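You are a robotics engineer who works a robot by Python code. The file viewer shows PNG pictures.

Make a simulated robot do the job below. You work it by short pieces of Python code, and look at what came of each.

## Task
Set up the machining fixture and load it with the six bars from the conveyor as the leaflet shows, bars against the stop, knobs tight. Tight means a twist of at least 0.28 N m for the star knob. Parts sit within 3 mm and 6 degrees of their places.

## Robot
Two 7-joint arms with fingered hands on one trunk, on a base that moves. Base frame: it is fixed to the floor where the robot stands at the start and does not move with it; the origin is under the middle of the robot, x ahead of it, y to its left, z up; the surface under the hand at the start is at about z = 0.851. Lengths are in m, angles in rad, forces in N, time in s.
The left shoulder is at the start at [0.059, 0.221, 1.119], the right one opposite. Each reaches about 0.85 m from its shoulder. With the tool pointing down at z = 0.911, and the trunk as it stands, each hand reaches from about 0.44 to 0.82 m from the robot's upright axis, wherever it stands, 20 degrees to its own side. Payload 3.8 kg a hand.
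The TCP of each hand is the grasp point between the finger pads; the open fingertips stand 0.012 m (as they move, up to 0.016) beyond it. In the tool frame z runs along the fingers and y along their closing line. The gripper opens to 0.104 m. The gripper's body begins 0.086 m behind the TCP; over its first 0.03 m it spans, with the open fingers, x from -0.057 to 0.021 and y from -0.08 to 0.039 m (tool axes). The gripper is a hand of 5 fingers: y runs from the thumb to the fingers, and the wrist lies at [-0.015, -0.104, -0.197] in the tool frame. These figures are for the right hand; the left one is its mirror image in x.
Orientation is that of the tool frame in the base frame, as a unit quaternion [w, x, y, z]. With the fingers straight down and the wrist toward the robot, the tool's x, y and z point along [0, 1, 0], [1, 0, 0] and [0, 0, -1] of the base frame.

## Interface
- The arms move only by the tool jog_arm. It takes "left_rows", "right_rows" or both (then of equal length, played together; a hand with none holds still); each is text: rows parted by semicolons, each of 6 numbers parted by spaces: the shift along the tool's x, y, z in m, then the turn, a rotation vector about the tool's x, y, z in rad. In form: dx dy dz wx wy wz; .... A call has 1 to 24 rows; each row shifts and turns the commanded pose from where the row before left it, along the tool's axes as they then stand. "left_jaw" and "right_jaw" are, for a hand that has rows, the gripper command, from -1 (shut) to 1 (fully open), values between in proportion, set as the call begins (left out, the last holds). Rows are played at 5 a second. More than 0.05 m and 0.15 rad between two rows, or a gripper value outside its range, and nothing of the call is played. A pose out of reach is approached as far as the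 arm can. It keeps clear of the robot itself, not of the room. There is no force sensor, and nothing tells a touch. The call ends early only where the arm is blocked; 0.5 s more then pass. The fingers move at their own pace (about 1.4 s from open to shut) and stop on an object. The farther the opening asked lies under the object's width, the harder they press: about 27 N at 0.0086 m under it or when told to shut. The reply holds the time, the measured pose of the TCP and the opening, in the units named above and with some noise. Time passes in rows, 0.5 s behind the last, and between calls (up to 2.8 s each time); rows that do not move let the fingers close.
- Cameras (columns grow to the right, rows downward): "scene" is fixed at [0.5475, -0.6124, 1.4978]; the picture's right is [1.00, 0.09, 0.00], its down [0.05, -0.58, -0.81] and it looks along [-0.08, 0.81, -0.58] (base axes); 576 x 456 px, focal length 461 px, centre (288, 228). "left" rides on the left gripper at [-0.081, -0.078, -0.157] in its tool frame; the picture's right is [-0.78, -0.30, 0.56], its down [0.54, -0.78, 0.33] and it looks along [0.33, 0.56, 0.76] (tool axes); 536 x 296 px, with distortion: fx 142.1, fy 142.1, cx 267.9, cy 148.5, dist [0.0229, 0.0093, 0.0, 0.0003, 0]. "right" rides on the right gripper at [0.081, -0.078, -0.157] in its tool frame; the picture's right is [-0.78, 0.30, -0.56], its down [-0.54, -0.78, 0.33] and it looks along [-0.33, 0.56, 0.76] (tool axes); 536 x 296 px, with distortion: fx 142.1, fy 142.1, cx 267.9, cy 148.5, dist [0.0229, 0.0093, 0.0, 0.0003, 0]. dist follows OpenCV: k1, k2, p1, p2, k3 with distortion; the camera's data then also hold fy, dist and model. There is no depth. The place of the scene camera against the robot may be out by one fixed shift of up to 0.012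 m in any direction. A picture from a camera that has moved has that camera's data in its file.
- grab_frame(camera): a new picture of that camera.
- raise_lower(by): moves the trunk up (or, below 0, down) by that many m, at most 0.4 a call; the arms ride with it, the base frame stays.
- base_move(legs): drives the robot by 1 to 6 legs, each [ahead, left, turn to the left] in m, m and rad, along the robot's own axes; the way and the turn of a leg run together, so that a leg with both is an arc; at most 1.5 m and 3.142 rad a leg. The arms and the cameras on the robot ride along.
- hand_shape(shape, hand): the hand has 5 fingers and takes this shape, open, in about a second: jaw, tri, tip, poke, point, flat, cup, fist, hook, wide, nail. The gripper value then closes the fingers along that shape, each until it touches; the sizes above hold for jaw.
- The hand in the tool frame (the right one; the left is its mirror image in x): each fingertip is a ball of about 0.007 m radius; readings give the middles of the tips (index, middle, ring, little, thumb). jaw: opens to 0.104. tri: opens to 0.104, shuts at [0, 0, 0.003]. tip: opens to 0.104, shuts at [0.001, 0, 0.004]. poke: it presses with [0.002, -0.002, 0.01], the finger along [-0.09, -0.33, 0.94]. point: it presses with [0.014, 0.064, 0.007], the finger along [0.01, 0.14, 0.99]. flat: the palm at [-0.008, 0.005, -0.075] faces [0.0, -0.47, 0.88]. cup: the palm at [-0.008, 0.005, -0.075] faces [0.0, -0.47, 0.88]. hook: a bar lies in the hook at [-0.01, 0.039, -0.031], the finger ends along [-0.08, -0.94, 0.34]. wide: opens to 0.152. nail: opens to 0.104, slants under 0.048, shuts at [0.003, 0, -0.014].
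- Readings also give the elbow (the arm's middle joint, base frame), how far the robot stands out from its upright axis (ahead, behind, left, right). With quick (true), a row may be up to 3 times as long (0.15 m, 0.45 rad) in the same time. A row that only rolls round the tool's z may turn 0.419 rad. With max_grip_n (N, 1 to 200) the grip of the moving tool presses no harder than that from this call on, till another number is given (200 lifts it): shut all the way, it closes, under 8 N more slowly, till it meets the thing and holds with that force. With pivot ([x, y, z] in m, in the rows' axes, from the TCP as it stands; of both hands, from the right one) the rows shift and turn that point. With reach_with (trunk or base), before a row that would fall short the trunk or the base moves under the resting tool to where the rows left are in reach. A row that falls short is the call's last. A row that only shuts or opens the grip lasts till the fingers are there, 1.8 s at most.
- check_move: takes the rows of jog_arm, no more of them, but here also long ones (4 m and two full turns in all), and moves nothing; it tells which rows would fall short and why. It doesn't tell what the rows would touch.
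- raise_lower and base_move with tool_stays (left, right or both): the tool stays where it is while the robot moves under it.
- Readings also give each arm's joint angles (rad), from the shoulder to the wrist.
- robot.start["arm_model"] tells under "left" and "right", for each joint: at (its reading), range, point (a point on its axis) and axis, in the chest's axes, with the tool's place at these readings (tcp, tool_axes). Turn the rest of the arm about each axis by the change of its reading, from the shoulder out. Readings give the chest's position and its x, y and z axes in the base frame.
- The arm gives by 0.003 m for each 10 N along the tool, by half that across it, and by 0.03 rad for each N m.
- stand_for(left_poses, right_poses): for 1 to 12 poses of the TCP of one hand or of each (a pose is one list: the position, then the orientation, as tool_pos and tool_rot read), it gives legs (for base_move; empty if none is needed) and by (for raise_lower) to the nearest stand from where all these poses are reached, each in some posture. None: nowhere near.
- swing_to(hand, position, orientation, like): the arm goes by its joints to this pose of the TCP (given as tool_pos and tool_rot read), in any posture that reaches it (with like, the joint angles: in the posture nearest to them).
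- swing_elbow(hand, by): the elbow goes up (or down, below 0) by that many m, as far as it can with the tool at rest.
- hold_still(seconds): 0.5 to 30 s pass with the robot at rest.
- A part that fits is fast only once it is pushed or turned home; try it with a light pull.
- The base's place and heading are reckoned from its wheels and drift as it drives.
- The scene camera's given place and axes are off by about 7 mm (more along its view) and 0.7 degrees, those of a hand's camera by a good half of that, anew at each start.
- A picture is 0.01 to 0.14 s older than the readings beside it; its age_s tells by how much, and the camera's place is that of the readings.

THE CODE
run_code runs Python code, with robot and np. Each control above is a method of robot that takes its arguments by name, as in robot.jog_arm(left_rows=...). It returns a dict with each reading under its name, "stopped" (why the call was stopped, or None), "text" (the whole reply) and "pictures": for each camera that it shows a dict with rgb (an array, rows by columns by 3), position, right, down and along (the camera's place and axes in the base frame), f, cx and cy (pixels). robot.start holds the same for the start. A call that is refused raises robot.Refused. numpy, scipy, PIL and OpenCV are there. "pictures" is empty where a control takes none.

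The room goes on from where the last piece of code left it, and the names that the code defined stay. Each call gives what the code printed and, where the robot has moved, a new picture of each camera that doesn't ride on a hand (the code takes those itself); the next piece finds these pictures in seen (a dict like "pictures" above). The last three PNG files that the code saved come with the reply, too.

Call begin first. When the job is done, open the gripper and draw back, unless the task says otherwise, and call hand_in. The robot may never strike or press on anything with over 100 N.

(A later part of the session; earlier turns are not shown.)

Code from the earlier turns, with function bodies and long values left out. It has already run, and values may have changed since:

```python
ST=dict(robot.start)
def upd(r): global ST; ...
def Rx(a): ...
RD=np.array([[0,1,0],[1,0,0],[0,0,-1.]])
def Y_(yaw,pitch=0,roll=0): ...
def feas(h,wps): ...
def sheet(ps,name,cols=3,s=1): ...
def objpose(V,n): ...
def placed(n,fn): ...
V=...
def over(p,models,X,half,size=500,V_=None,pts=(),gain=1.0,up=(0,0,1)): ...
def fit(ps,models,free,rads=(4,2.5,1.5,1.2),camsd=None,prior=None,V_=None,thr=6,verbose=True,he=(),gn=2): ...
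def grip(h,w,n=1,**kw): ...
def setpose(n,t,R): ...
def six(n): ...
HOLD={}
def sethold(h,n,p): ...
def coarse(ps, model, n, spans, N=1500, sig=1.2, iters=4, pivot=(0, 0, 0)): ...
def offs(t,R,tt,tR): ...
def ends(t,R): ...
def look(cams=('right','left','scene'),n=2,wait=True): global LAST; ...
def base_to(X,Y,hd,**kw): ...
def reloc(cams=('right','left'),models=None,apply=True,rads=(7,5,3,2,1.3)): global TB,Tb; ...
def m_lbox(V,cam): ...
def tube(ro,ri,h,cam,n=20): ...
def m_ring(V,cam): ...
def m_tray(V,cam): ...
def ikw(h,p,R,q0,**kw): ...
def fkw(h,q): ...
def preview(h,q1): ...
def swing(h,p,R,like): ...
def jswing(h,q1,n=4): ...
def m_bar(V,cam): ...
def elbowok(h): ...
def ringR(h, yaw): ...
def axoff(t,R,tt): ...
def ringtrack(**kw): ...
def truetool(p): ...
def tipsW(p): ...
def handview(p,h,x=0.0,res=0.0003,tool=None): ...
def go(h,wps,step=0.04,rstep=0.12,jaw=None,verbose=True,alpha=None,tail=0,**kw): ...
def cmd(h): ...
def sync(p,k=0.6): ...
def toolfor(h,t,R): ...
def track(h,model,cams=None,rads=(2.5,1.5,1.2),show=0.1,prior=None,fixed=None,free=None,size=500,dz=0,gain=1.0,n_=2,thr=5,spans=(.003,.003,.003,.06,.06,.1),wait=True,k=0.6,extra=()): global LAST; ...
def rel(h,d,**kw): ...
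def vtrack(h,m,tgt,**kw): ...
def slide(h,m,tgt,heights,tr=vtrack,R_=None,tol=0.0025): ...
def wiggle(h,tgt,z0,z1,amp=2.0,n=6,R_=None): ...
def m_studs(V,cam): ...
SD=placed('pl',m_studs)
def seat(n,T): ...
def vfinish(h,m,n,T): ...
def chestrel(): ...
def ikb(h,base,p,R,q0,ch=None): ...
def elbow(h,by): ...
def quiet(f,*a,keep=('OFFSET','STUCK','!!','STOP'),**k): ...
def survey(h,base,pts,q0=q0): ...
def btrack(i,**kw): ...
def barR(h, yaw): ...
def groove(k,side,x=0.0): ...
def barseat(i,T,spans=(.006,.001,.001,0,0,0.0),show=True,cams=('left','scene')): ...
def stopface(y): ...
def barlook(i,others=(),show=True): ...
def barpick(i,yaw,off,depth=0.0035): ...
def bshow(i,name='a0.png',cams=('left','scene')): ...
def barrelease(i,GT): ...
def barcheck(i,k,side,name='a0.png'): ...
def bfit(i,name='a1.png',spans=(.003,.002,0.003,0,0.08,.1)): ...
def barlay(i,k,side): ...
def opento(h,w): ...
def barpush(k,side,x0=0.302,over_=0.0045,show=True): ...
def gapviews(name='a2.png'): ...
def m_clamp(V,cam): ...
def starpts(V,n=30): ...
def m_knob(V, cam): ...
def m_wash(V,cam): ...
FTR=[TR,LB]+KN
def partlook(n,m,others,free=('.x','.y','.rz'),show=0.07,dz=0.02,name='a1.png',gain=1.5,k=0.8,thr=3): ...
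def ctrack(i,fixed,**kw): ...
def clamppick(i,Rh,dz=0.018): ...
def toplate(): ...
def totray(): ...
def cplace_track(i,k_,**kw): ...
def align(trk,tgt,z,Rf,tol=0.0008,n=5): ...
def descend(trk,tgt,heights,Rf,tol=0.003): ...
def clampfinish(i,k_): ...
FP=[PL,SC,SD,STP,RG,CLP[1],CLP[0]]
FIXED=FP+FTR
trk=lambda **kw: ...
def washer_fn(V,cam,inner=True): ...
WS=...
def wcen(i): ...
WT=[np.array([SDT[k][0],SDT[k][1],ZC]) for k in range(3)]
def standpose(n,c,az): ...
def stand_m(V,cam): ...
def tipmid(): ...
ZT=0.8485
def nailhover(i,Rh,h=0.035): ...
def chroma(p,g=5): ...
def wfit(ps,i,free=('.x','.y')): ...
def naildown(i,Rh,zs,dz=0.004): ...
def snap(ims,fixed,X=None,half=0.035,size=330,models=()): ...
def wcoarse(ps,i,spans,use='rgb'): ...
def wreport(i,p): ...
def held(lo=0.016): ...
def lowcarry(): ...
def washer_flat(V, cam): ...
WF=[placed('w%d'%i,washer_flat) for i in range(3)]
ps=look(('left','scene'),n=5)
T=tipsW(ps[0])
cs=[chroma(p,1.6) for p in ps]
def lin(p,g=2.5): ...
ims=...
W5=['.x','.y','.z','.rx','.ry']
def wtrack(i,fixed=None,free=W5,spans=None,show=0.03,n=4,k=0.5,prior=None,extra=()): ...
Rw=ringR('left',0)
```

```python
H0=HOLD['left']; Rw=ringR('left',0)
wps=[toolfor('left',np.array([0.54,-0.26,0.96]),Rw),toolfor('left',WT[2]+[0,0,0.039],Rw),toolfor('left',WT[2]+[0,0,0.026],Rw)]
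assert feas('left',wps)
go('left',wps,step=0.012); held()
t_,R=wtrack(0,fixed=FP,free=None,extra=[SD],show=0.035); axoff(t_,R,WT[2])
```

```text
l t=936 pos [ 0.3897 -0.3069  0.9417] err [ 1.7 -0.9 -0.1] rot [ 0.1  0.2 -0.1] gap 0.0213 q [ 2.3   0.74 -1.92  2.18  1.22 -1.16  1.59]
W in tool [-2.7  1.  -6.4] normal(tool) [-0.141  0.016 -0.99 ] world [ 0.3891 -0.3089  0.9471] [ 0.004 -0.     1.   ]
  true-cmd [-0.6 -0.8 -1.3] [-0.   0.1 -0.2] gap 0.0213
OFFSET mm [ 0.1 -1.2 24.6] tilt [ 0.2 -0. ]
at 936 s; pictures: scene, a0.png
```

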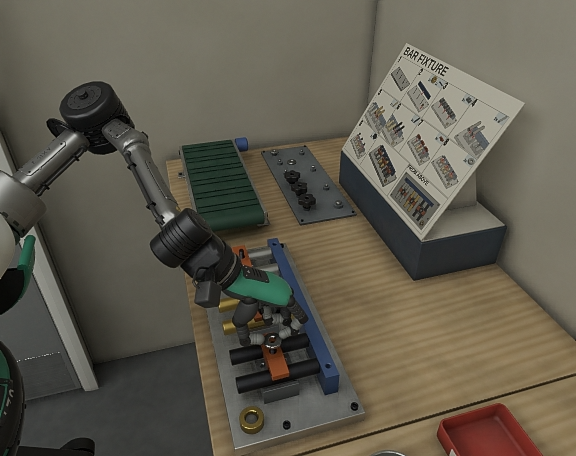

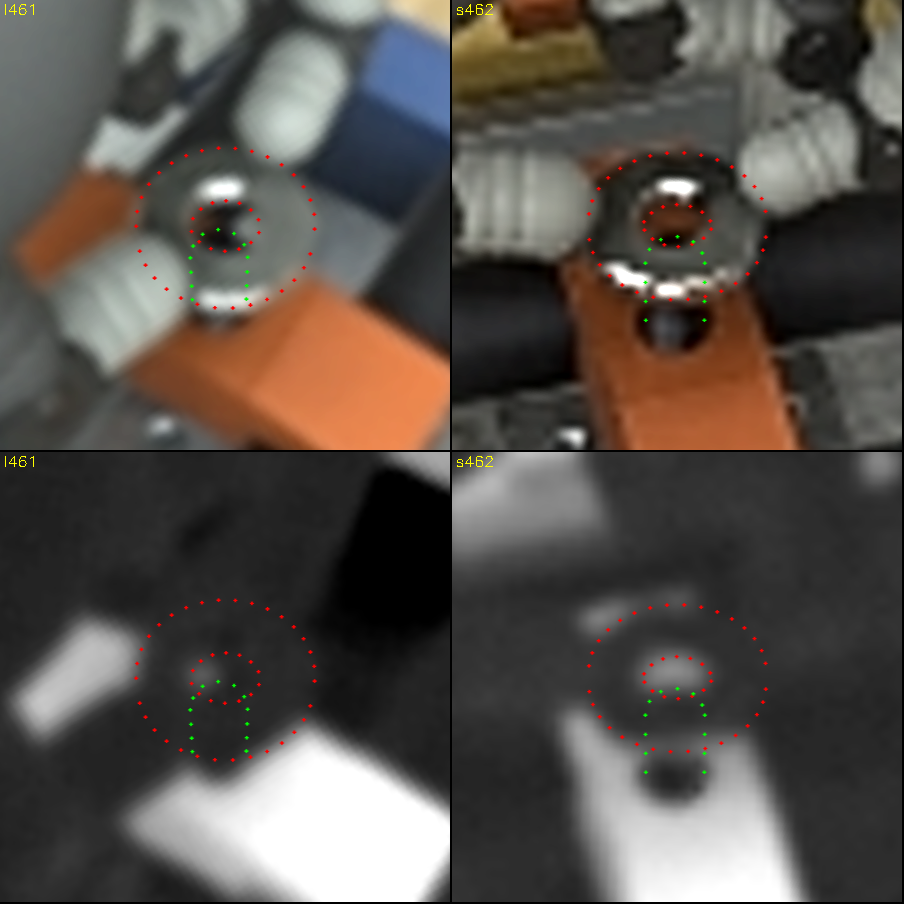

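```python
def wtrk(i,k_):
    def f(**kw):
        kw.pop('spans',None); t_,R=wtrack(i,fixed=FP,free=None,extra=[SD],show=0.035,n=3,**kw); axoff(t_,R,WT[k_]); return t_,R
    return f
trk=wtrk(0,2)
ok=quiet(align,trk,WT[2],0.0215,lambda:Rw,tol=0.0006,n=7); print(ok); held()
if ok:
    go('left',toolfor('left',WT[2]+[0,0,0.012],Rw),step=0.0015,alpha=0); trk(k=0.3)
```

```text
OFFSET mm [-0.2 -0.2 22. ] tilt [-0.3  0.1]
True
l t=939 pos [ 0.388  -0.3059  0.9283] err [-0.1  0.   0.6] rot [-0.1 -0.3 -0.1] gap 0.0219 q [ 2.28  0.74 -1.93  2.2   1.17 -1.15  1.62]
W in tool [-2.7  1.  -6.4] normal(tool) [-0.141  0.016 -0.99 ] world [ 0.3892 -0.3073  0.9358] [-0.005  0.002  1.   ]
  true-cmd [0.3 0.3 1.3] [-0.1 -0.3 -0.2] gap 0.0219
OFFSET mm [ 0.3  0.4 13.3] tilt [-0.3  0.1]
at 939 s; pictures: scene, a0.png
```

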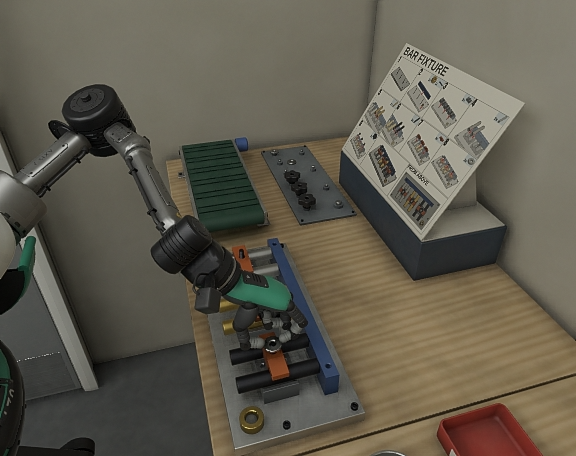

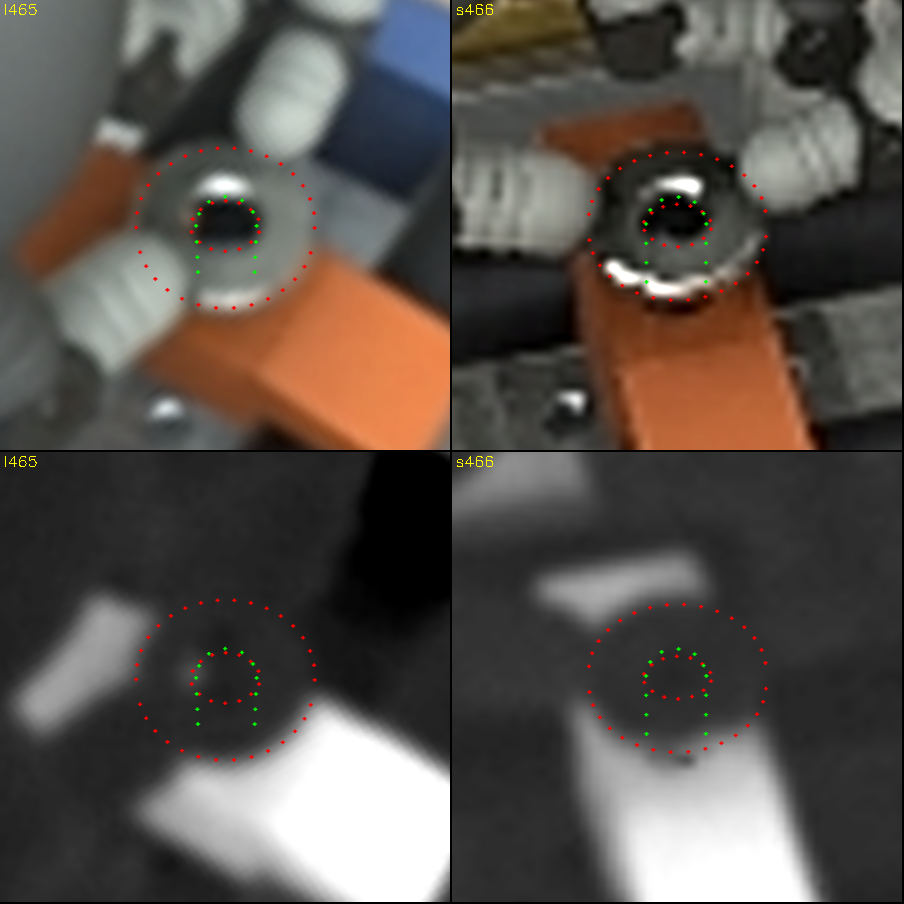

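```python
def wfinish(i,k_,Rw):
    go('left',toolfor('left',WT[k_]+[0,0,0.001],Rw),step=0.002,alpha=0,verbose=False); wtrk(i,k_)(k=0)
    import shutil; shutil.copy('a0.png','a1.png')
    grip('left',0.040,n=2); assert ST['left_finger_gap']>0.033
    rel('left',[0,0,0.05],step=0.01); HOLD.pop('left')
    ps=look(('left','scene'),n=3); fit(ps,FP,[],rads=(3,1.5),camsd=(0.0015,0.002),thr=4,verbose=False); sync(ps[0])
    setpose('w%d'%i,WT[k_],np.eye(3))
    sheet([over(p,m,WT[k_],0.045,size=450,gain=1.5) for m in([],[WF[i]]) for p in ps],'a0.png',cols=2)
wfinish(0,2,Rw)
```

```text
W in tool [-2.7  1.  -6.4] normal(tool) [-0.141  0.016 -0.99 ] world [ 0.3891 -0.308   0.9245] [-0.005  0.004  1.   ]
  true-cmd [ 0.2 -0.4  1. ] [-0.2 -0.3  0.3] gap 0.0221
OFFSET mm [ 0.1 -0.3  2. ] tilt [-0.3  0.2]
 grip 0.0406 [[-0.0015, 0.0267, -0.0147], [0.0085, -0.0038, -0.0471], [0.0248, -0.0083, -0.0562], [0.0353, -0.0096, -0.0625], [-0.0009, -0.0276, -0.0154]]
l t=945 pos [ 0.3877 -0.3059  0.9672] err [-0.4  0.1  0.4] rot [-0.1 -0.3  0.5] gap 0.0406 q [ 2.32  0.75 -1.87  2.17  1.27 -1.2   1.56]
  true-cmd [ 0.6 -0.3  1.6] [-0.1 -0.2  0.3] gap 0.0406
at 945 s; pictures: scene, a1.png, a0.png
```

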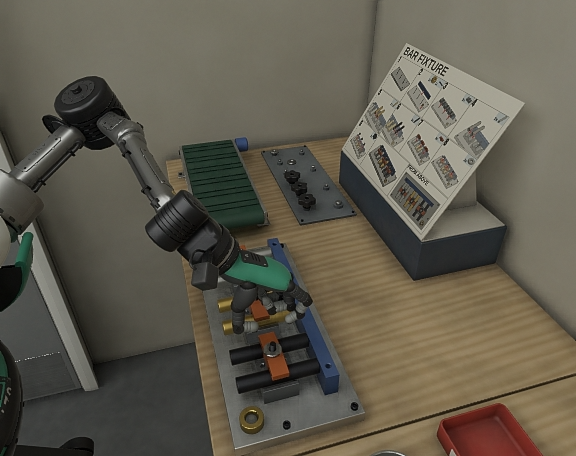

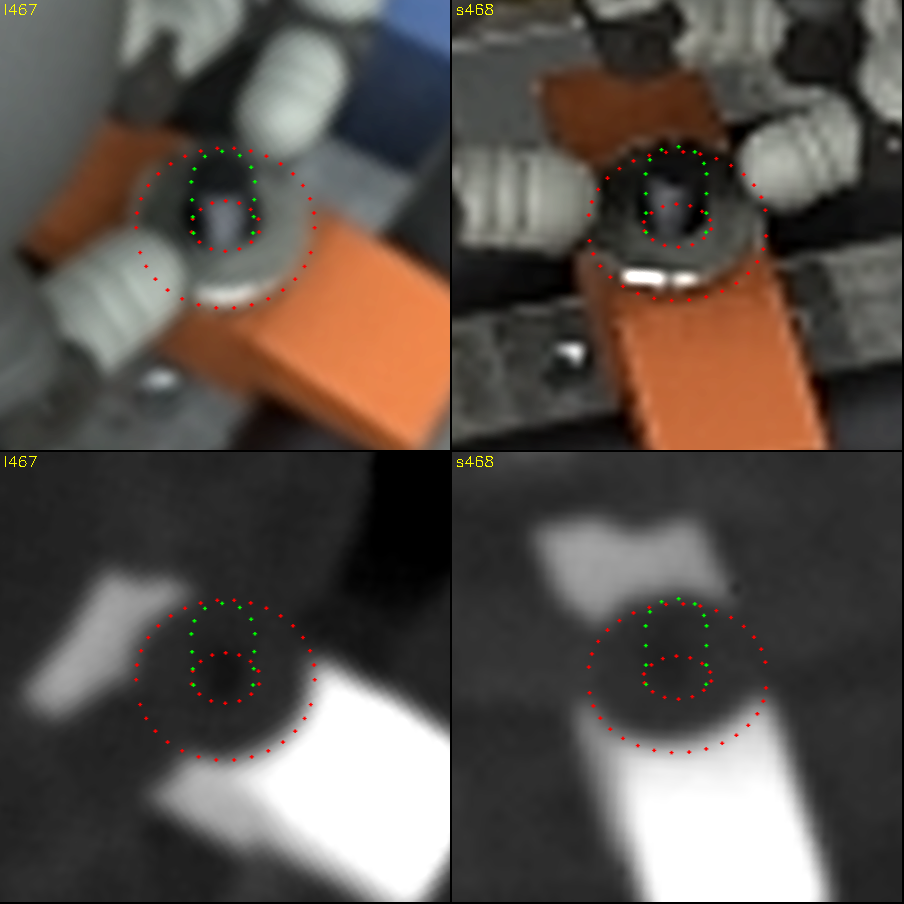

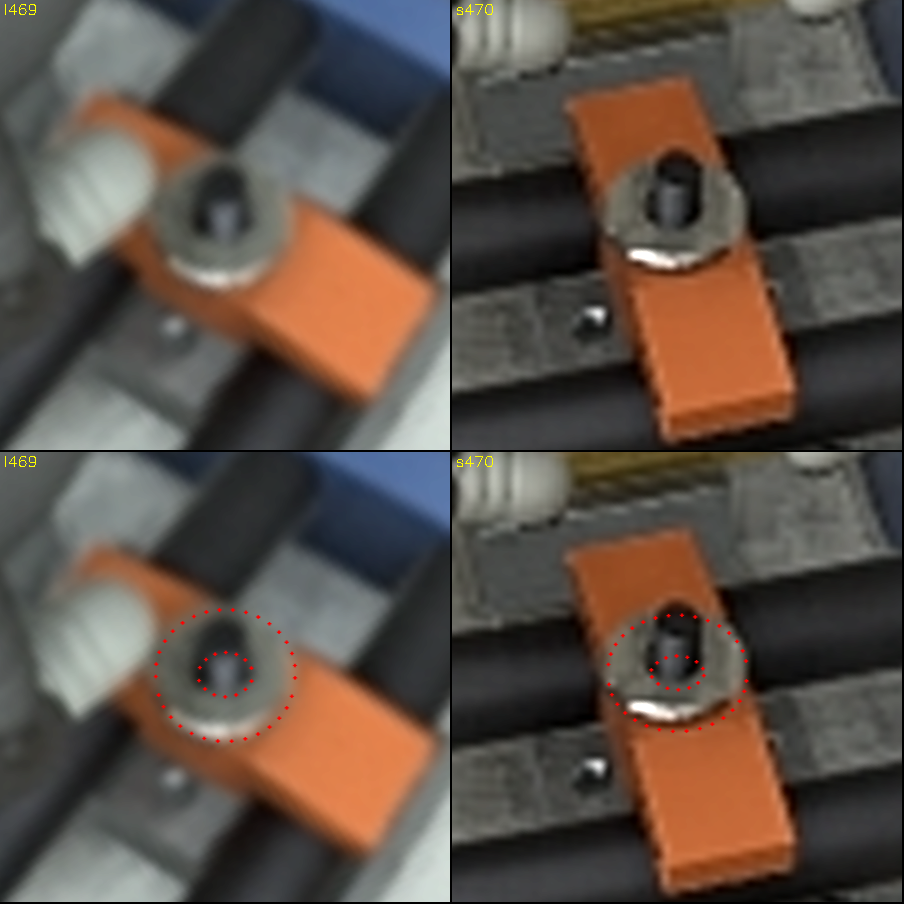

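```python
ps=LAST
fit(ps,[WF[0]],['w0'+k_ for k_ in W5],rads=(2,1.5,1.2,1.0),camsd=None,thr=6); axoff(*objpose(V,'w0'),WT[2])
sheet([over(p,[WF[0]],WT[2],0.025,size=450,gain=1.5) for p in ps],'a2.png',cols=2)
quiet(totray)
setpose('w1',np.array([0.637,0.4144,0.8485]),np.eye(3))
Rh=Y_(62)
go('left',([0.60,0.33,0.96],Y_(30)),step=0.035)
ps=nailhover(1,Rh); cs=wfit(ps,1)
sheet([over(p,[WS[1]],wcen(1),0.03,size=400) for p in cs],'a0.png',cols=2)
```

```text
edges 78 med px 0.18 inl 0.74 | w0.x=388.5(0.2) w0.y=-307.2(0.4) w0.z=922.9(0.6) w0.rx=2.4(1.8) w0.ry=-0.8(2.3)
OFFSET mm [-0.5  0.5  1.9] tilt [-0.8 -2.4]

l t=953 pos [0.5998 0.3288 0.9634] err [-0.2 -1.2  3.4] rot [ 0.2 -0.1  0.2] gap 0.0407 q [ 2.25  1.08 -1.99  1.53  1.24 -1.21  1.02]
l t=956 pos [0.6332 0.4159 0.8692] err [-2.6  0.9 -1.3] rot [-0.1  0.2 -0.4] gap 0.0378 q [ 2.03  0.86 -2.08  1.07  1.22 -1.2   1.41]
edges 381 med px 0.16 inl 0.89 | w1.x=637.5(0.4) w1.y=414.7(0.5)
  true-cmd [-1.8  0.7 -1.9] [-0.   0.1 -0.1] gap 0.0378
  l elbow [0.249 0.349 1.124] wrist [0.573 0.331 1.068]
edges 56 med px 0.32 inl 0.61 | w1.x=635.0(0.2) w1.y=415.2(0.2)
at 956 s; pictures: scene, a2.png, a1.png, a0.png
```

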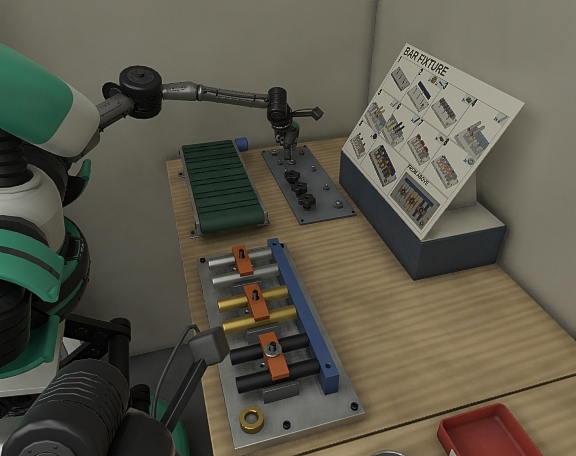

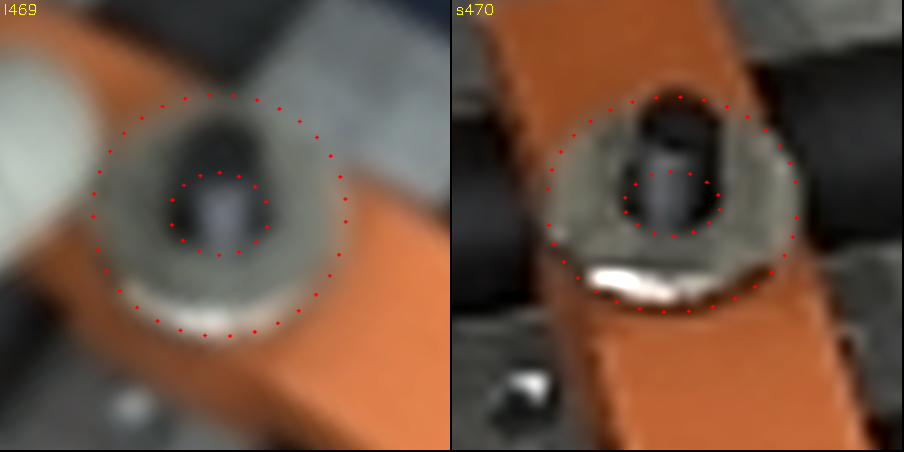

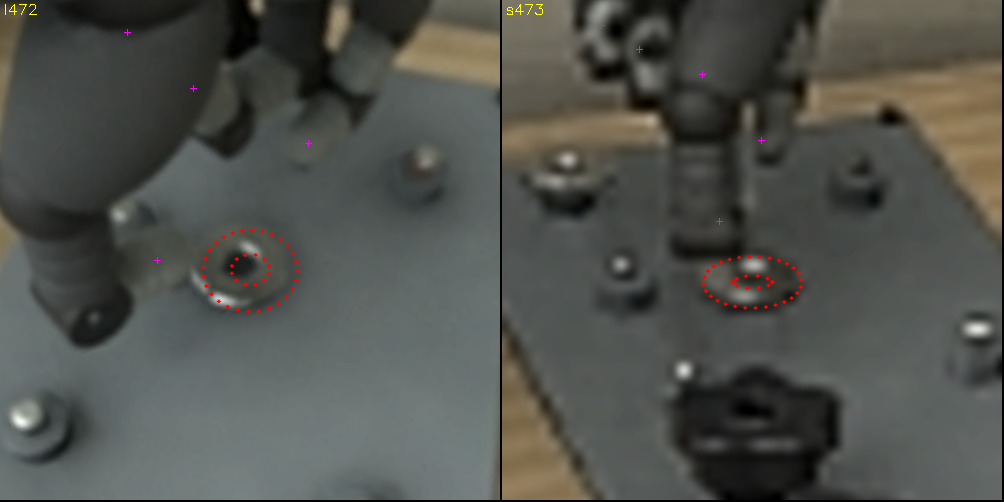

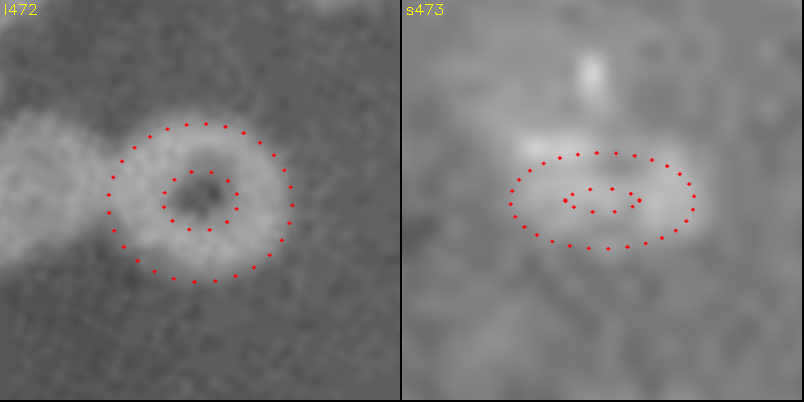

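```python
def naildown(i,Rh,zs,dz=0.004,hov=0.017):
    tm=np.array([-0.0018,0,-0.0145]); n='w%d'%i
    for it in range(3):
        c=wcen(i); go('left',(np.r_[c[:2],zs+hov+0.0006*(-1)**it]-Rh@tm,Rh),step=0.008,alpha=0,verbose=False)
        p=look(('left',),n=4)[0]; fit([p],FTR,[],rads=(3,1.5),camsd=(0.0015,0.002),thr=4,verbose=False); sync(p,0.7)
        wfit([p],i); t,R=truetool(p); e=R.T@(wcen(i)-(t+R@tm)); print('washer - tips (tool xy)',(e*1e3).round(1))
        if abs(e[0])<0.0008 and abs(e[1])<0.002: break
    c=wcen(i)
    go('left',(np.r_[c[:2],zs+dz]-Rh@tm,Rh),step=0.003,alpha=0)
    ps=look(('left','scene'),n=2); fit(ps,FTR,[],rads=(3,1.5),camsd=(0.0015,0.002),thr=4,verbose=False)
    print('tips-c',((tipsW(ps[0])[[0,4]]-np.r_[c[:2],zs])*1e3).round(1), np.array(ST['left_fingertips'])[[0,4]])
    return ps
def nailshut(ims,lift=0.016):
    upd(robot.jog_arm(left_rows='0 0 0 0 0 0',left_jaw=-1,max_grip_n=5)); grip('left',0.0,n=2); held()
    rel('left',[0,0,lift],step=0.008,alpha=0); snap(ims,FTR); held()
    upd(robot.hold_still(seconds=4)); snap(ims,FTR); held()
ps=naildown(1,Rh,ZT)
ims=[over(p,[WS[1]],wcen(1),0.035,pts=tipsW(ps[0]),gain=1.5,size=330) for p in ps]
nailshut(ims)
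sheet([ims[i] for i in(0,2,4,1,3,5)],'a0.png',cols=3)
```

```text
true-cmd [ 1.8 -0.6  1.2] [-0.   0.2  0.1] gap 0.0378
edges 28 med px 0.23 inl 0.68 | w1.x=635.7(0.3) w1.y=415.4(0.3)
washer - tips (tool xy) [ 1.3  0.2 17.3]
  true-cmd [ 0.8 -1.   1.6] [-0.1  0.3  0. ] gap 0.0378
edges 26 med px 0.19 inl 0.73 | w1.x=635.9(0.3) w1.y=415.4(0.3)
washer - tips (tool xy) [ 1.1  0.6 16.5]
  true-cmd [-1.1  1.2 -1.1] [ 0.2 -0.4  0. ] gap 0.0378
edges 27 med px 0.14 inl 0.78 | w1.x=634.7(0.3) w1.y=415.5(0.2)
washer - tips (tool xy) [-0.4 -1.  15. ]
l t=961 pos [0.6326 0.4168 0.8411] err [-0.5  0.4  3.1] rot [-0.1  0.2 -0.2] gap 0.038 q [ 1.96  0.85 -2.07  1.06  1.2  -1.16  1.44]
tips-c [[ 11.5  24.1   4.6]
 [-14.8 -22.7   5.6]] [[-0.002   0.0261 -0.0138]
 [-0.0011 -0.0276 -0.0148]]
 grip 0.0229 [[-0.0028, 0.0183, -0.0142], [0.0088, -0.0038, -0.0539], [0.0249, -0.0069, -0.0626], [0.0362, -0.007, -0.0666], [-0.0015, -0.0201, -0.0151]]
l t=965 pos [0.6347 0.4161 0.8538] err [ 1.6 -0.3 -0.2] rot [-0.2  0.2 -0.2] gap 0.0223 q [ 1.99  0.86 -2.06  1.06  1.2  -1.19  1.42]
t 965.1 gap 0.0223 [[-0.0028, 0.0183, -0.0142], [-0.0015, -0.0201, -0.0151]]
t 969.6 gap 0.0223 [[-0.0028, 0.0183, -0.0142], [-0.0015, -0.0201, -0.0151]]
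at 970 s; pictures: scene, a0.png
```

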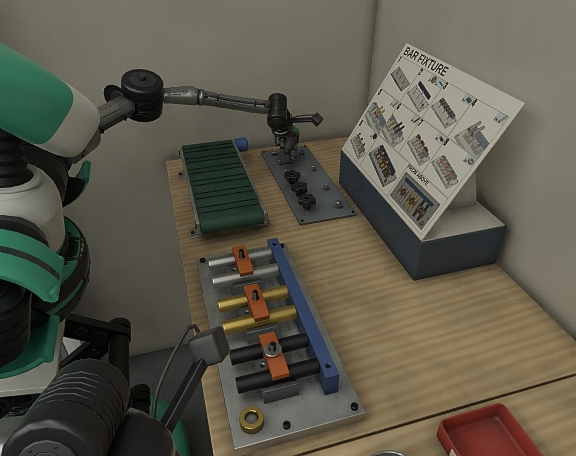

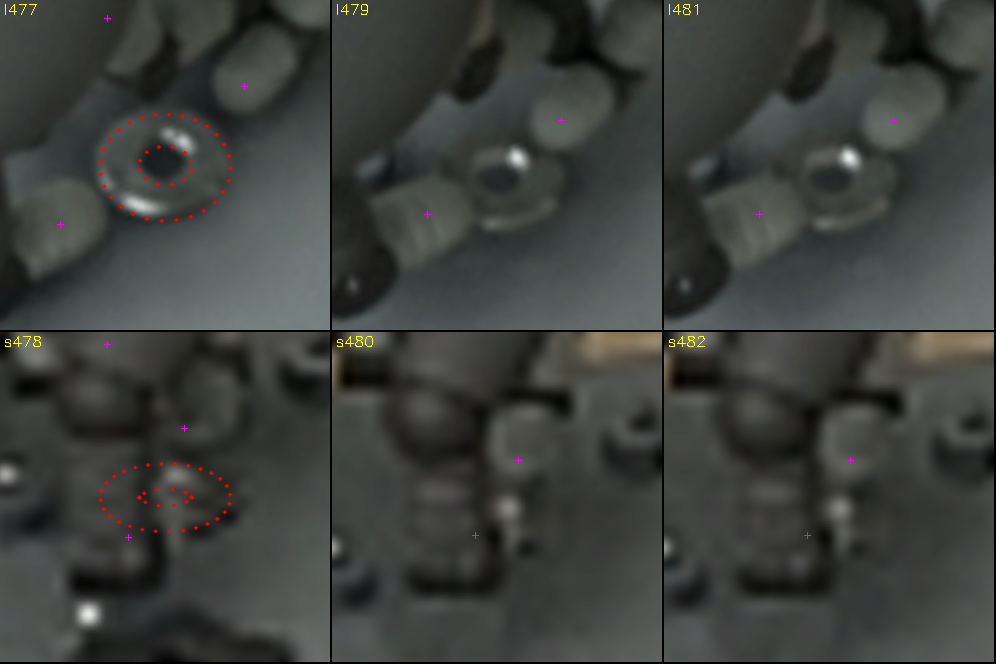

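```python
lowcarry()
def wmeasure(i):
    nm='w%d'%i; HOLD['left']=(nm,np.array([-0.0022,0.0005,-0.005]),RD.T.copy())
    quiet(wtrack,i,spans=(.003,.003,.003,.4,.4,.001),keep=('W in','edges'))
    Rw=ringR('left',0); go('left',toolfor('left',np.array([0.555,-0.22,0.905]),Rw),step=0.012,rstep=0.04); held()
    quiet(wtrack,i,spans=(.0015,.0015,.0015,.1,.1,.001),n=5,keep=('W in','edges')); return ringR('left',0)
Rw=wmeasure(1)
```

```text
l t=971 pos [0.6354 0.4146 0.8939] err [ 2.3 -1.7 -1.1] rot [-0.2  0.2 -0.2] gap 0.0223 q [ 2.08  0.86 -2.07  1.07  1.24 -1.25  1.38]
l t=978 pos [0.6223 0.1006 0.8979] err [ 2.3  0.6 -2.1] rot [-0.1  0.2 -0. ] gap 0.0217 q [ 2.15  0.73 -2.02  1.59  1.31 -0.95  1.  ]
base [-0.1006 -0.3532  0.3558] t 981.3
edges 113 med px 0.12 inl 0.89 | 
483 left [ 0.7 -2.4 -0.7] [-0.12  0.28 -0.12]
reloc [ 0.7 -2.4  0. ] -0.12
  l elbow [0.194 0.037 1.155] wrist [ 0.447 -0.167  1.097]
edges 73 med px 0.20 inl 0.86 | w1.x=550.8(0.3) w1.y=-183.1(0.4) w1.z=904.0(0.5) w1.rx=-4.3(1.1) w1.ry=-0.6(1.4)
W in tool [-0.3  0.7 -7.1] normal(tool) [ 0.071 -0.017 -0.997] world [ 0.5508 -0.183   0.9055] [-0.01   0.074  0.997]
l t=984 pos [ 0.5544 -0.2194  0.8987] err [ 0.3 -0.3 -0.8] rot [-0.  -0.3  0.1] gap 0.0221 q [ 2.14  0.59 -2.01  1.52  1.29 -1.03  1.04]
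edges 74 med px 0.14 inl 0.92 | w1.x=554.4(0.4) w1.y=-219.2(0.5) w1.z=903.3(0.7) w1.rx=-1.1(1.1) w1.ry=-0.1(1.4)
W in tool [-0.   1.3 -6.3] normal(tool) [ 0.089 -0.021 -0.996] world [ 0.5544 -0.2191  0.9048] [-0.002  0.02   1.   ]
at 984 s; pictures: scene, a0.png
```

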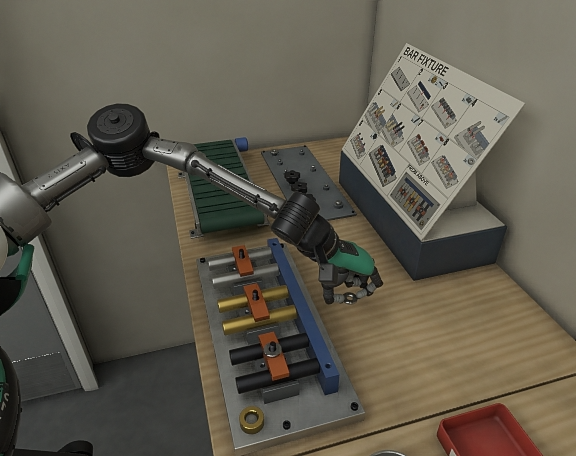

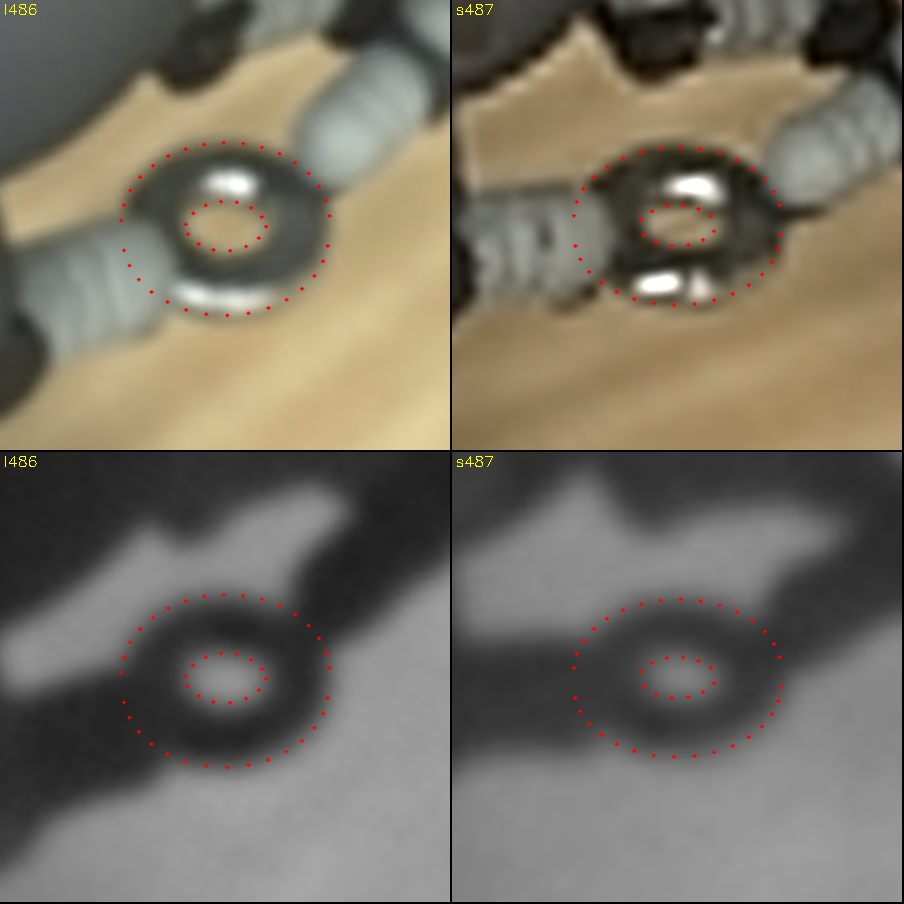

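```python
def wstart(i,k_,Rw):
    p0=cmd('left')[0]
    wps=[toolfor('left',np.array([0.54,p0[1],0.96]),Rw),toolfor('left',WT[k_]+[0,0,0.039],Rw),toolfor('left',WT[k_]+[0,0,0.026],Rw)]
    assert feas('left',wps); go('left',wps,step=0.012); held()
    trk=wtrk(i,k_); quiet(trk)
    ok=quiet(align,trk,WT[k_],0.0215,lambda:Rw,tol=0.0006,n=8); print(ok); held()
    import shutil; shutil.copy('a0.png','a1.png')
    if ok: go('left',toolfor('left',WT[k_]+[0,0,0.0115],Rw),step=0.0015,alpha=0); trk(k=0.3)
wstart(1,1,Rw)
```

```text
l t=988 pos [ 0.3872 -0.1858  0.9425] err [-0.8  1.3  0.3] rot [ 0.  -0.2  0. ] gap 0.0218 q [ 2.41  1.   -2.04  2.24  1.24 -1.28  1.24]
OFFSET mm [-0.9 -0.3 27.1] tilt [-0.2 -0.1]
OFFSET mm [ 0.5 -1.9 21.7] tilt [-0.2 -0.1]
OFFSET mm [ 0.  -1.8 21.5] tilt [-0.2 -0.1]
OFFSET mm [-0.6 -0.6 22.1] tilt [0.4 0.2]
OFFSET mm [ 0.1  0.3 20.4] tilt [-0.2 -0.1]
True
l t=996 pos [ 0.3895 -0.1869  0.928 ] err [1.5 0.1 0.2] rot [ 0.1 -0.5  0. ] gap 0.0218 q [ 2.37  1.   -2.05  2.24  1.2  -1.26  1.26]
W in tool [-0.   1.3 -6.3] normal(tool) [ 0.089 -0.021 -0.996] world [ 0.3908 -0.1879  0.9341] [-0.003 -0.001  1.   ]
  true-cmd [ 1.5 -0.2  0.1] [ 0.1 -0.2 -0.1] gap 0.0218
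OFFSET mm [ 1.5 -0.3 11.6] tilt [-0.2 -0.1]
at 996 s; pictures: scene, a1.png, a0.png
```

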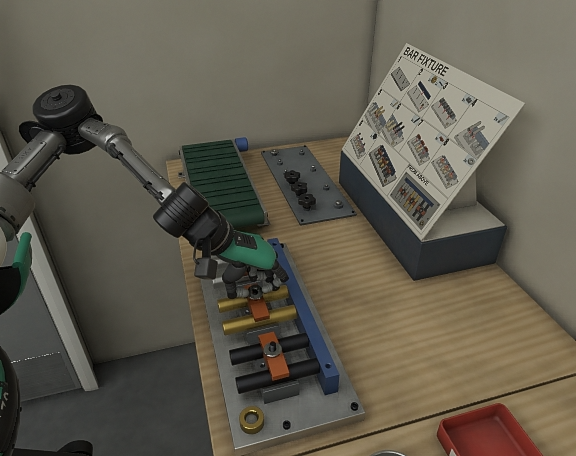

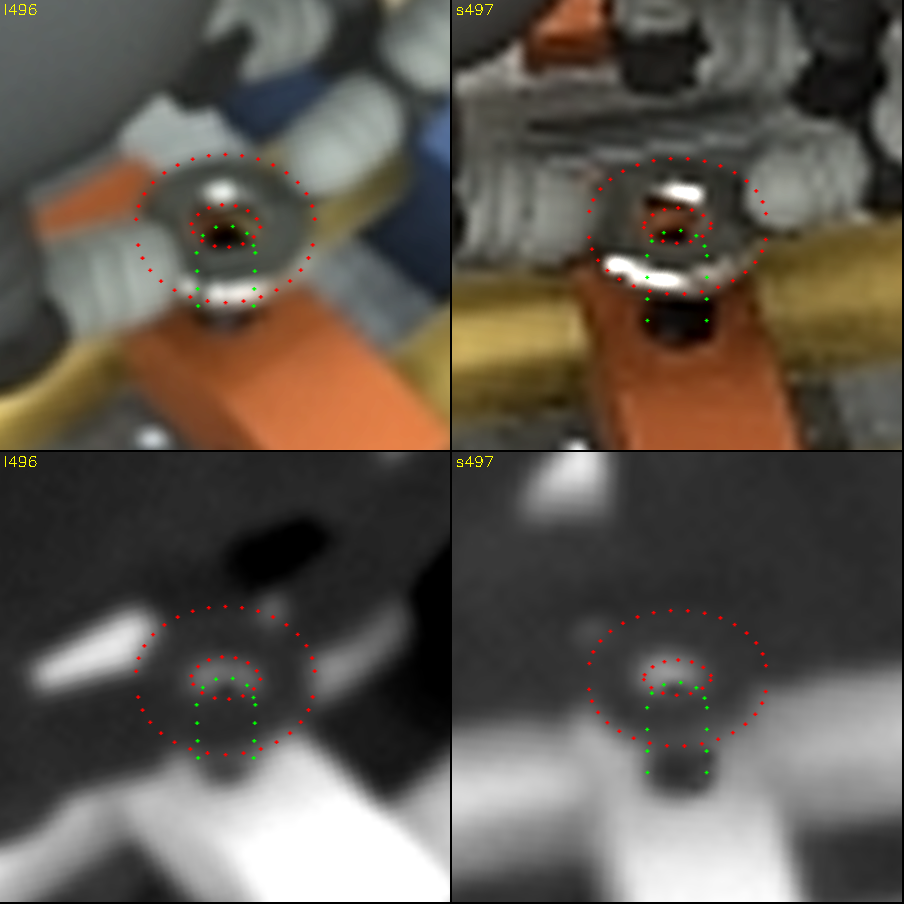

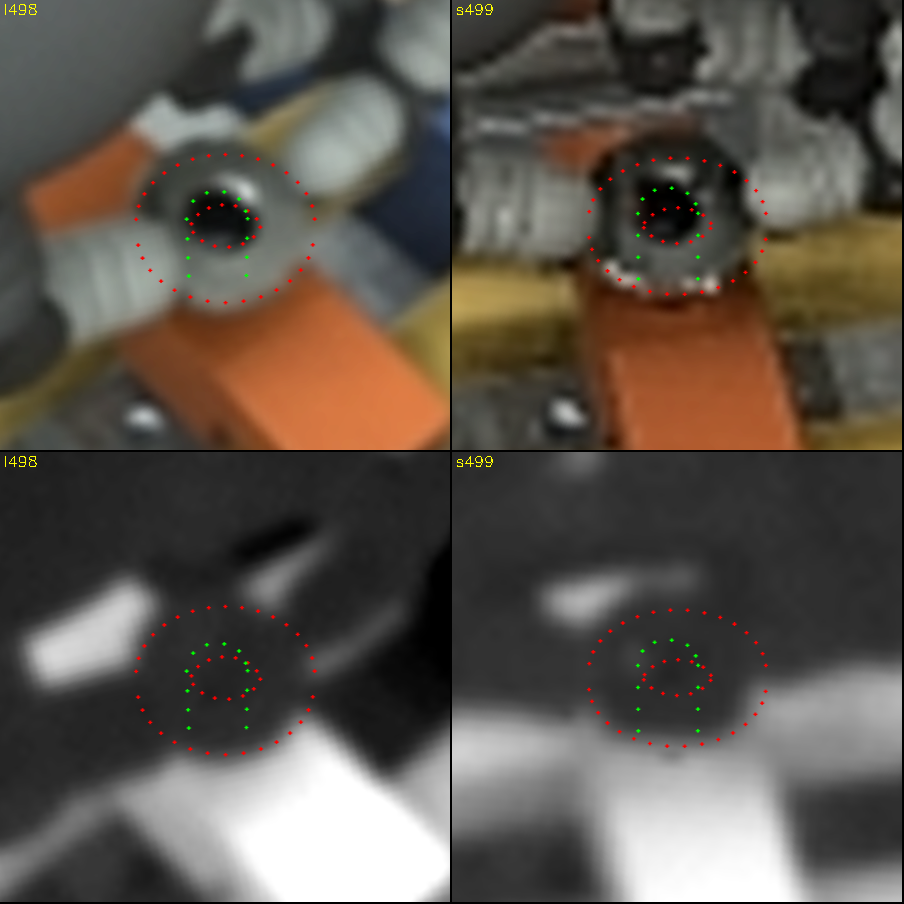

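```python
ps=look(('left','scene'),n=5); fit(ps,FP,[],rads=(3,1.5),camsd=(0.0015,0.002),thr=4,verbose=False)
t,R=truetool(ps[0]); c0=t+R@HOLD['left'][1]+[0,0,0.0015]
ims=[]
for a in(10,20,30):
    Rm=Rx(a); setpose('w1',c0+[-0.0006,0,0.001]-Rm@[0,0,0.0015],Rm)
    fit(ps,[WF[1]],['w1'+k_ for k_ in W5],rads=(1.5,1.2,1.0),camsd=None,thr=5); print(((wcen(1)-WT[1])*1e3).round(1))
    ims+=[over(p,[WF[1],SD],wcen(1),0.025,size=400,gain=1.6) for p in ps]
sheet([ims[i] for i in(0,2,4,1,3,5)],'a0.png',cols=3)
```

```text
edges 75 med px 0.15 inl 0.84 | w1.x=388.8(0.3) w1.y=-188.6(0.5) w1.z=936.5(0.5) w1.rx=17.3(1.7) w1.ry=-2.3(2.0)
[-0.6 -1.4 16.9]
edges 76 med px 0.16 inl 0.86 | w1.x=388.9(0.2) w1.y=-188.5(0.4) w1.z=936.4(0.5) w1.rx=19.2(1.8) w1.ry=-1.7(2.1)
[-0.6 -1.4 16.9]
edges 76 med px 0.16 inl 0.83 | w1.x=388.9(0.3) w1.y=-188.4(0.4) w1.z=936.3(0.5) w1.rx=21.2(1.9) w1.ry=-1.4(2.2)
[-0.5 -1.3 16.7]
at 996 s; pictures: scene, a0.png
```

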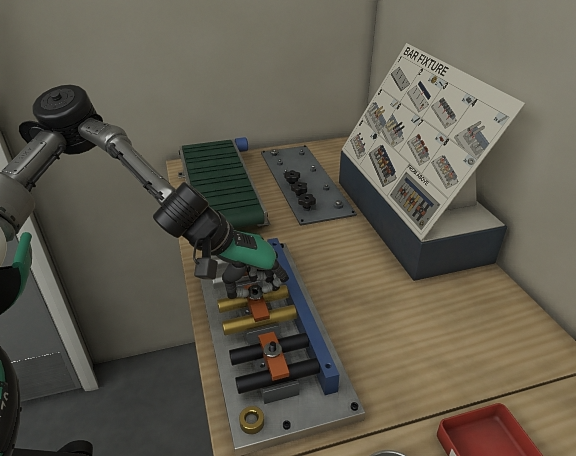

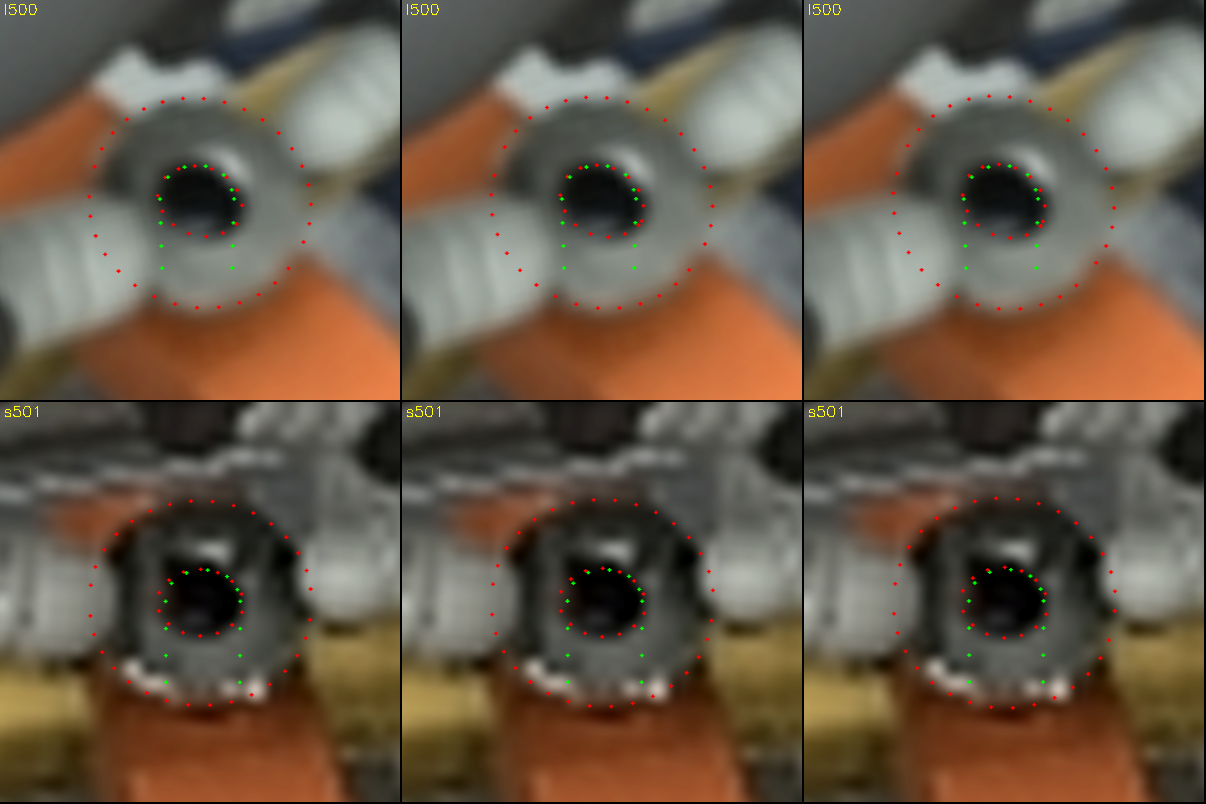

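```python
Rm=Rx(19); setpose('w1',WT[1]+[-0.0005,-0.0014,0.0168]-Rm@[0,0,0.0015],Rm); sethold('left','w1',ps[0]); sync(ps[0],0.5)
Rw=ringR('left',0)
go('left',toolfor('left',WT[1]+[0,0.0002,0.0165],Rw),step=0.001,rstep=0.04,alpha=0); held()
def wcheck(i,k_,name='a0.png'):
    nm='w%d'%i; ps=look(('left','scene'),n=5); fit(ps,FP,[],rads=(3,1.5),camsd=(0.0015,0.002),thr=4,verbose=False)
    t,R=truetool(ps[0]); setpose(nm,t+R@HOLD['left'][1],R@HOLD['left'][2]); axoff(*objpose(V,nm),WT[k_])
    fit(ps,[WF[i]],[nm+k for k in W5],rads=(2,1.5,1.2,1.0),camsd=None,thr=5); axoff(*objpose(V,nm),WT[k_]); wreport(i,ps[0])
    sheet([over(p,m,wcen(i),0.03,size=400,gain=1.6) for m in([],[WF[i],SD]) for p in ps],name,cols=2); return ps
ps=wcheck(1,1)
```

```text
hold [-0.5 -0.7 -8.6] [-1.  13.8 -0.3]
  true-cmd [ 1.  -0.2  0. ] [ 0.  -0.1 -0.1] gap 0.0218
l t=999 pos [ 0.3898 -0.1884  0.9286] err [-0.1  0.6 -0.3] rot [-0.2  0.   0.1] gap 0.022 q [ 2.31  1.24 -2.01  2.26  1.27 -1.    1.21]
OFFSET mm [-0.9  0.5 16.1] tilt [0.1 0.1]
edges 74 med px 0.14 inl 0.92 | w1.x=389.4(0.2) w1.y=-187.2(0.2) w1.z=937.2(0.4) w1.rx=1.9(1.5) w1.ry=1.2(1.6)
OFFSET mm [-0.   0.4 16.2] tilt [ 1.2 -1.9]
W in tool [ -1.    0.1 -10.2] normal(tool) [-0.273  0.001 -0.962] world [ 0.3894 -0.1873  0.9387] [ 0.02  -0.034  0.999]
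at 999 s; pictures: scene, a0.png
```

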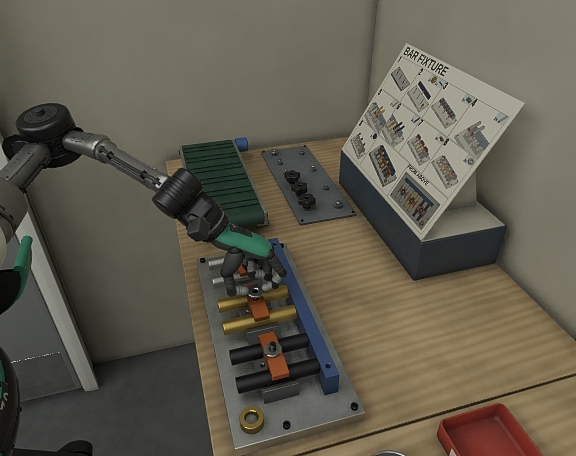

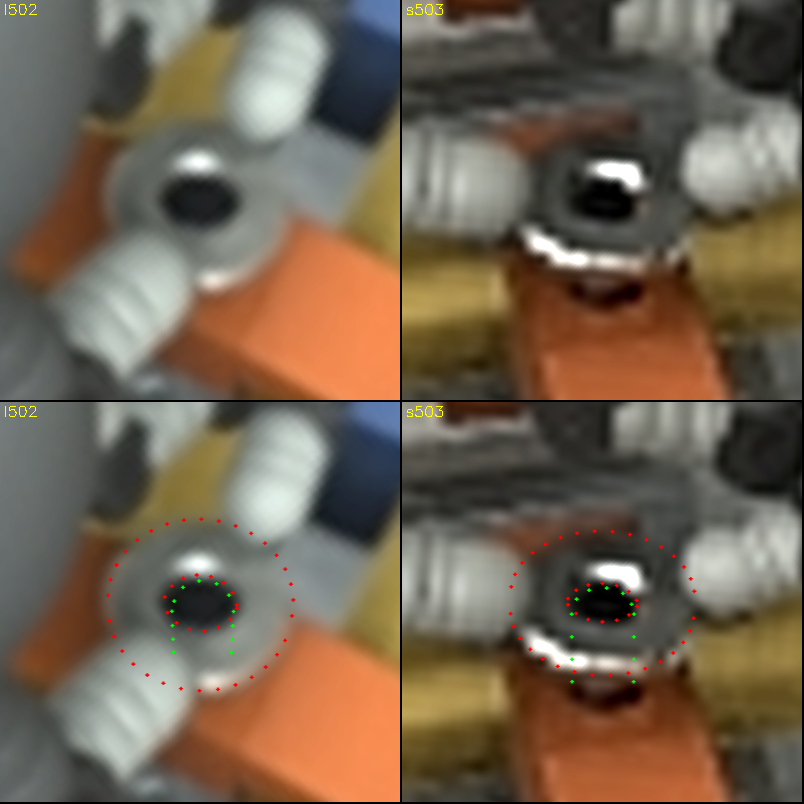

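```python
sethold('left','w1',ps[0]); sync(ps[0],0.3)
go('left',toolfor('left',WT[1]+[0,0.0003,0.010],objpose(V,'w1')[1]),step=0.001,alpha=0); held()
ps=wcheck(1,1)
```

```text
hold [-0.6  0.1 -8.8] [ 0.  15.9 -0.4]
  true-cmd [-0.9  0.3 -0.4] [-0.1  0.1  0. ] gap 0.0219
l t=1001 pos [ 0.388  -0.1898  0.9224] err [-1.1 -0.9  0. ] rot [-0.1 -0.1  0.2] gap 0.0219 q [ 2.29  1.24 -2.01  2.26  1.24 -1.    1.22]
OFFSET mm [-1.  -0.2  9.5] tilt [ 1.2 -2. ]
edges 69 med px 0.17 inl 0.72 | w1.x=388.8(0.2) w1.y=-187.3(0.3) w1.z=929.2(0.4) w1.rx=2.6(1.5) w1.ry=0.6(1.9)
OFFSET mm [-0.6  0.4  8.2] tilt [ 0.6 -2.6]
W in tool [-0.1  0.5 -9.2] normal(tool) [-0.284 -0.008 -0.959] world [ 0.3888 -0.1873  0.9307] [ 0.011 -0.045  0.999]
at 1001 s; pictures: scene, a0.png
```

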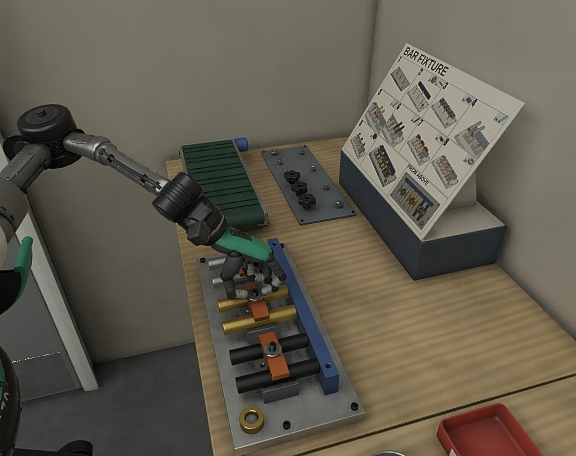

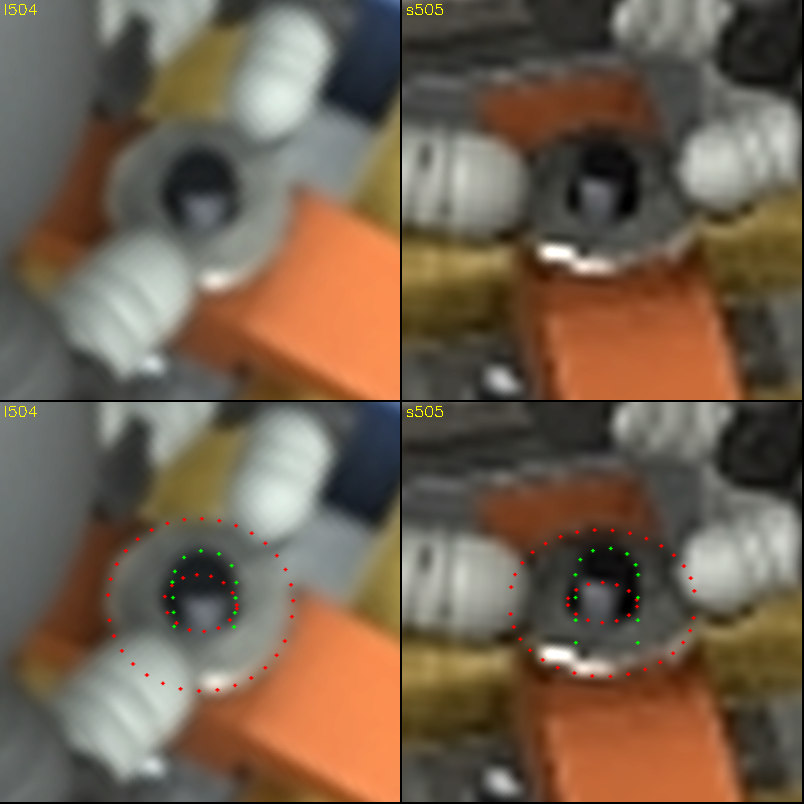

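```python
def wfinish(i,k_,Rw,z=0.002):
    go('left',toolfor('left',WT[k_]+[0,0,z],Rw),step=0.0015,alpha=0,verbose=False)
    grip('left',0.040,n=2); assert ST['left_finger_gap']>0.033
    rel('left',[0,0,0.05],step=0.01); HOLD.pop('left')
    ps=look(('left','scene'),n=4); fit(ps,FP,[],rads=(3,1.5),camsd=(0.0015,0.002),thr=4,verbose=False); sync(ps[0])
    nm='w%d'%i; setpose(nm,WT[k_]+[0,0,0.001],np.eye(3))
    fit(ps,[WF[i]],[nm+k for k in W5],rads=(2,1.5,1.2,1.0),camsd=None,thr=6); axoff(*objpose(V,nm),WT[k_])
    sheet([over(p,m,WT[k_],0.04,size=400,gain=1.5) for m in([],[WF[i]]) for p in ps],'a0.png',cols=2)
wfinish(1,1,objpose(V,'w1')[1],0.004)
```

```text
grip 0.0403 [[-0.0008, 0.0274, -0.013], [0.0093, -0.0036, -0.0471], [0.0251, -0.006, -0.0567], [0.0355, -0.0079, -0.063], [-0.0022, -0.0282, -0.0148]]
l t=1006 pos [ 0.3887 -0.1907  0.9666] err [-0.4 -1.6  0.2] rot [-0.3  0.2  0.1] gap 0.0403 q [ 2.4   1.23 -1.97  2.24  1.38 -1.08  1.17]
  true-cmd [-1.5 -0.3 -0.7] [-0.1  0.4  0. ] gap 0.0403
edges 75 med px 0.23 inl 0.77 | w1.x=388.6(0.2) w1.y=-187.0(0.3) w1.z=923.5(0.5) w1.rx=-0.6(1.8) w1.ry=-0.4(2.4)
OFFSET mm [-0.8  0.6  2.5] tilt [-0.4  0.6]
at 1006 s; pictures: scene, a0.png
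```

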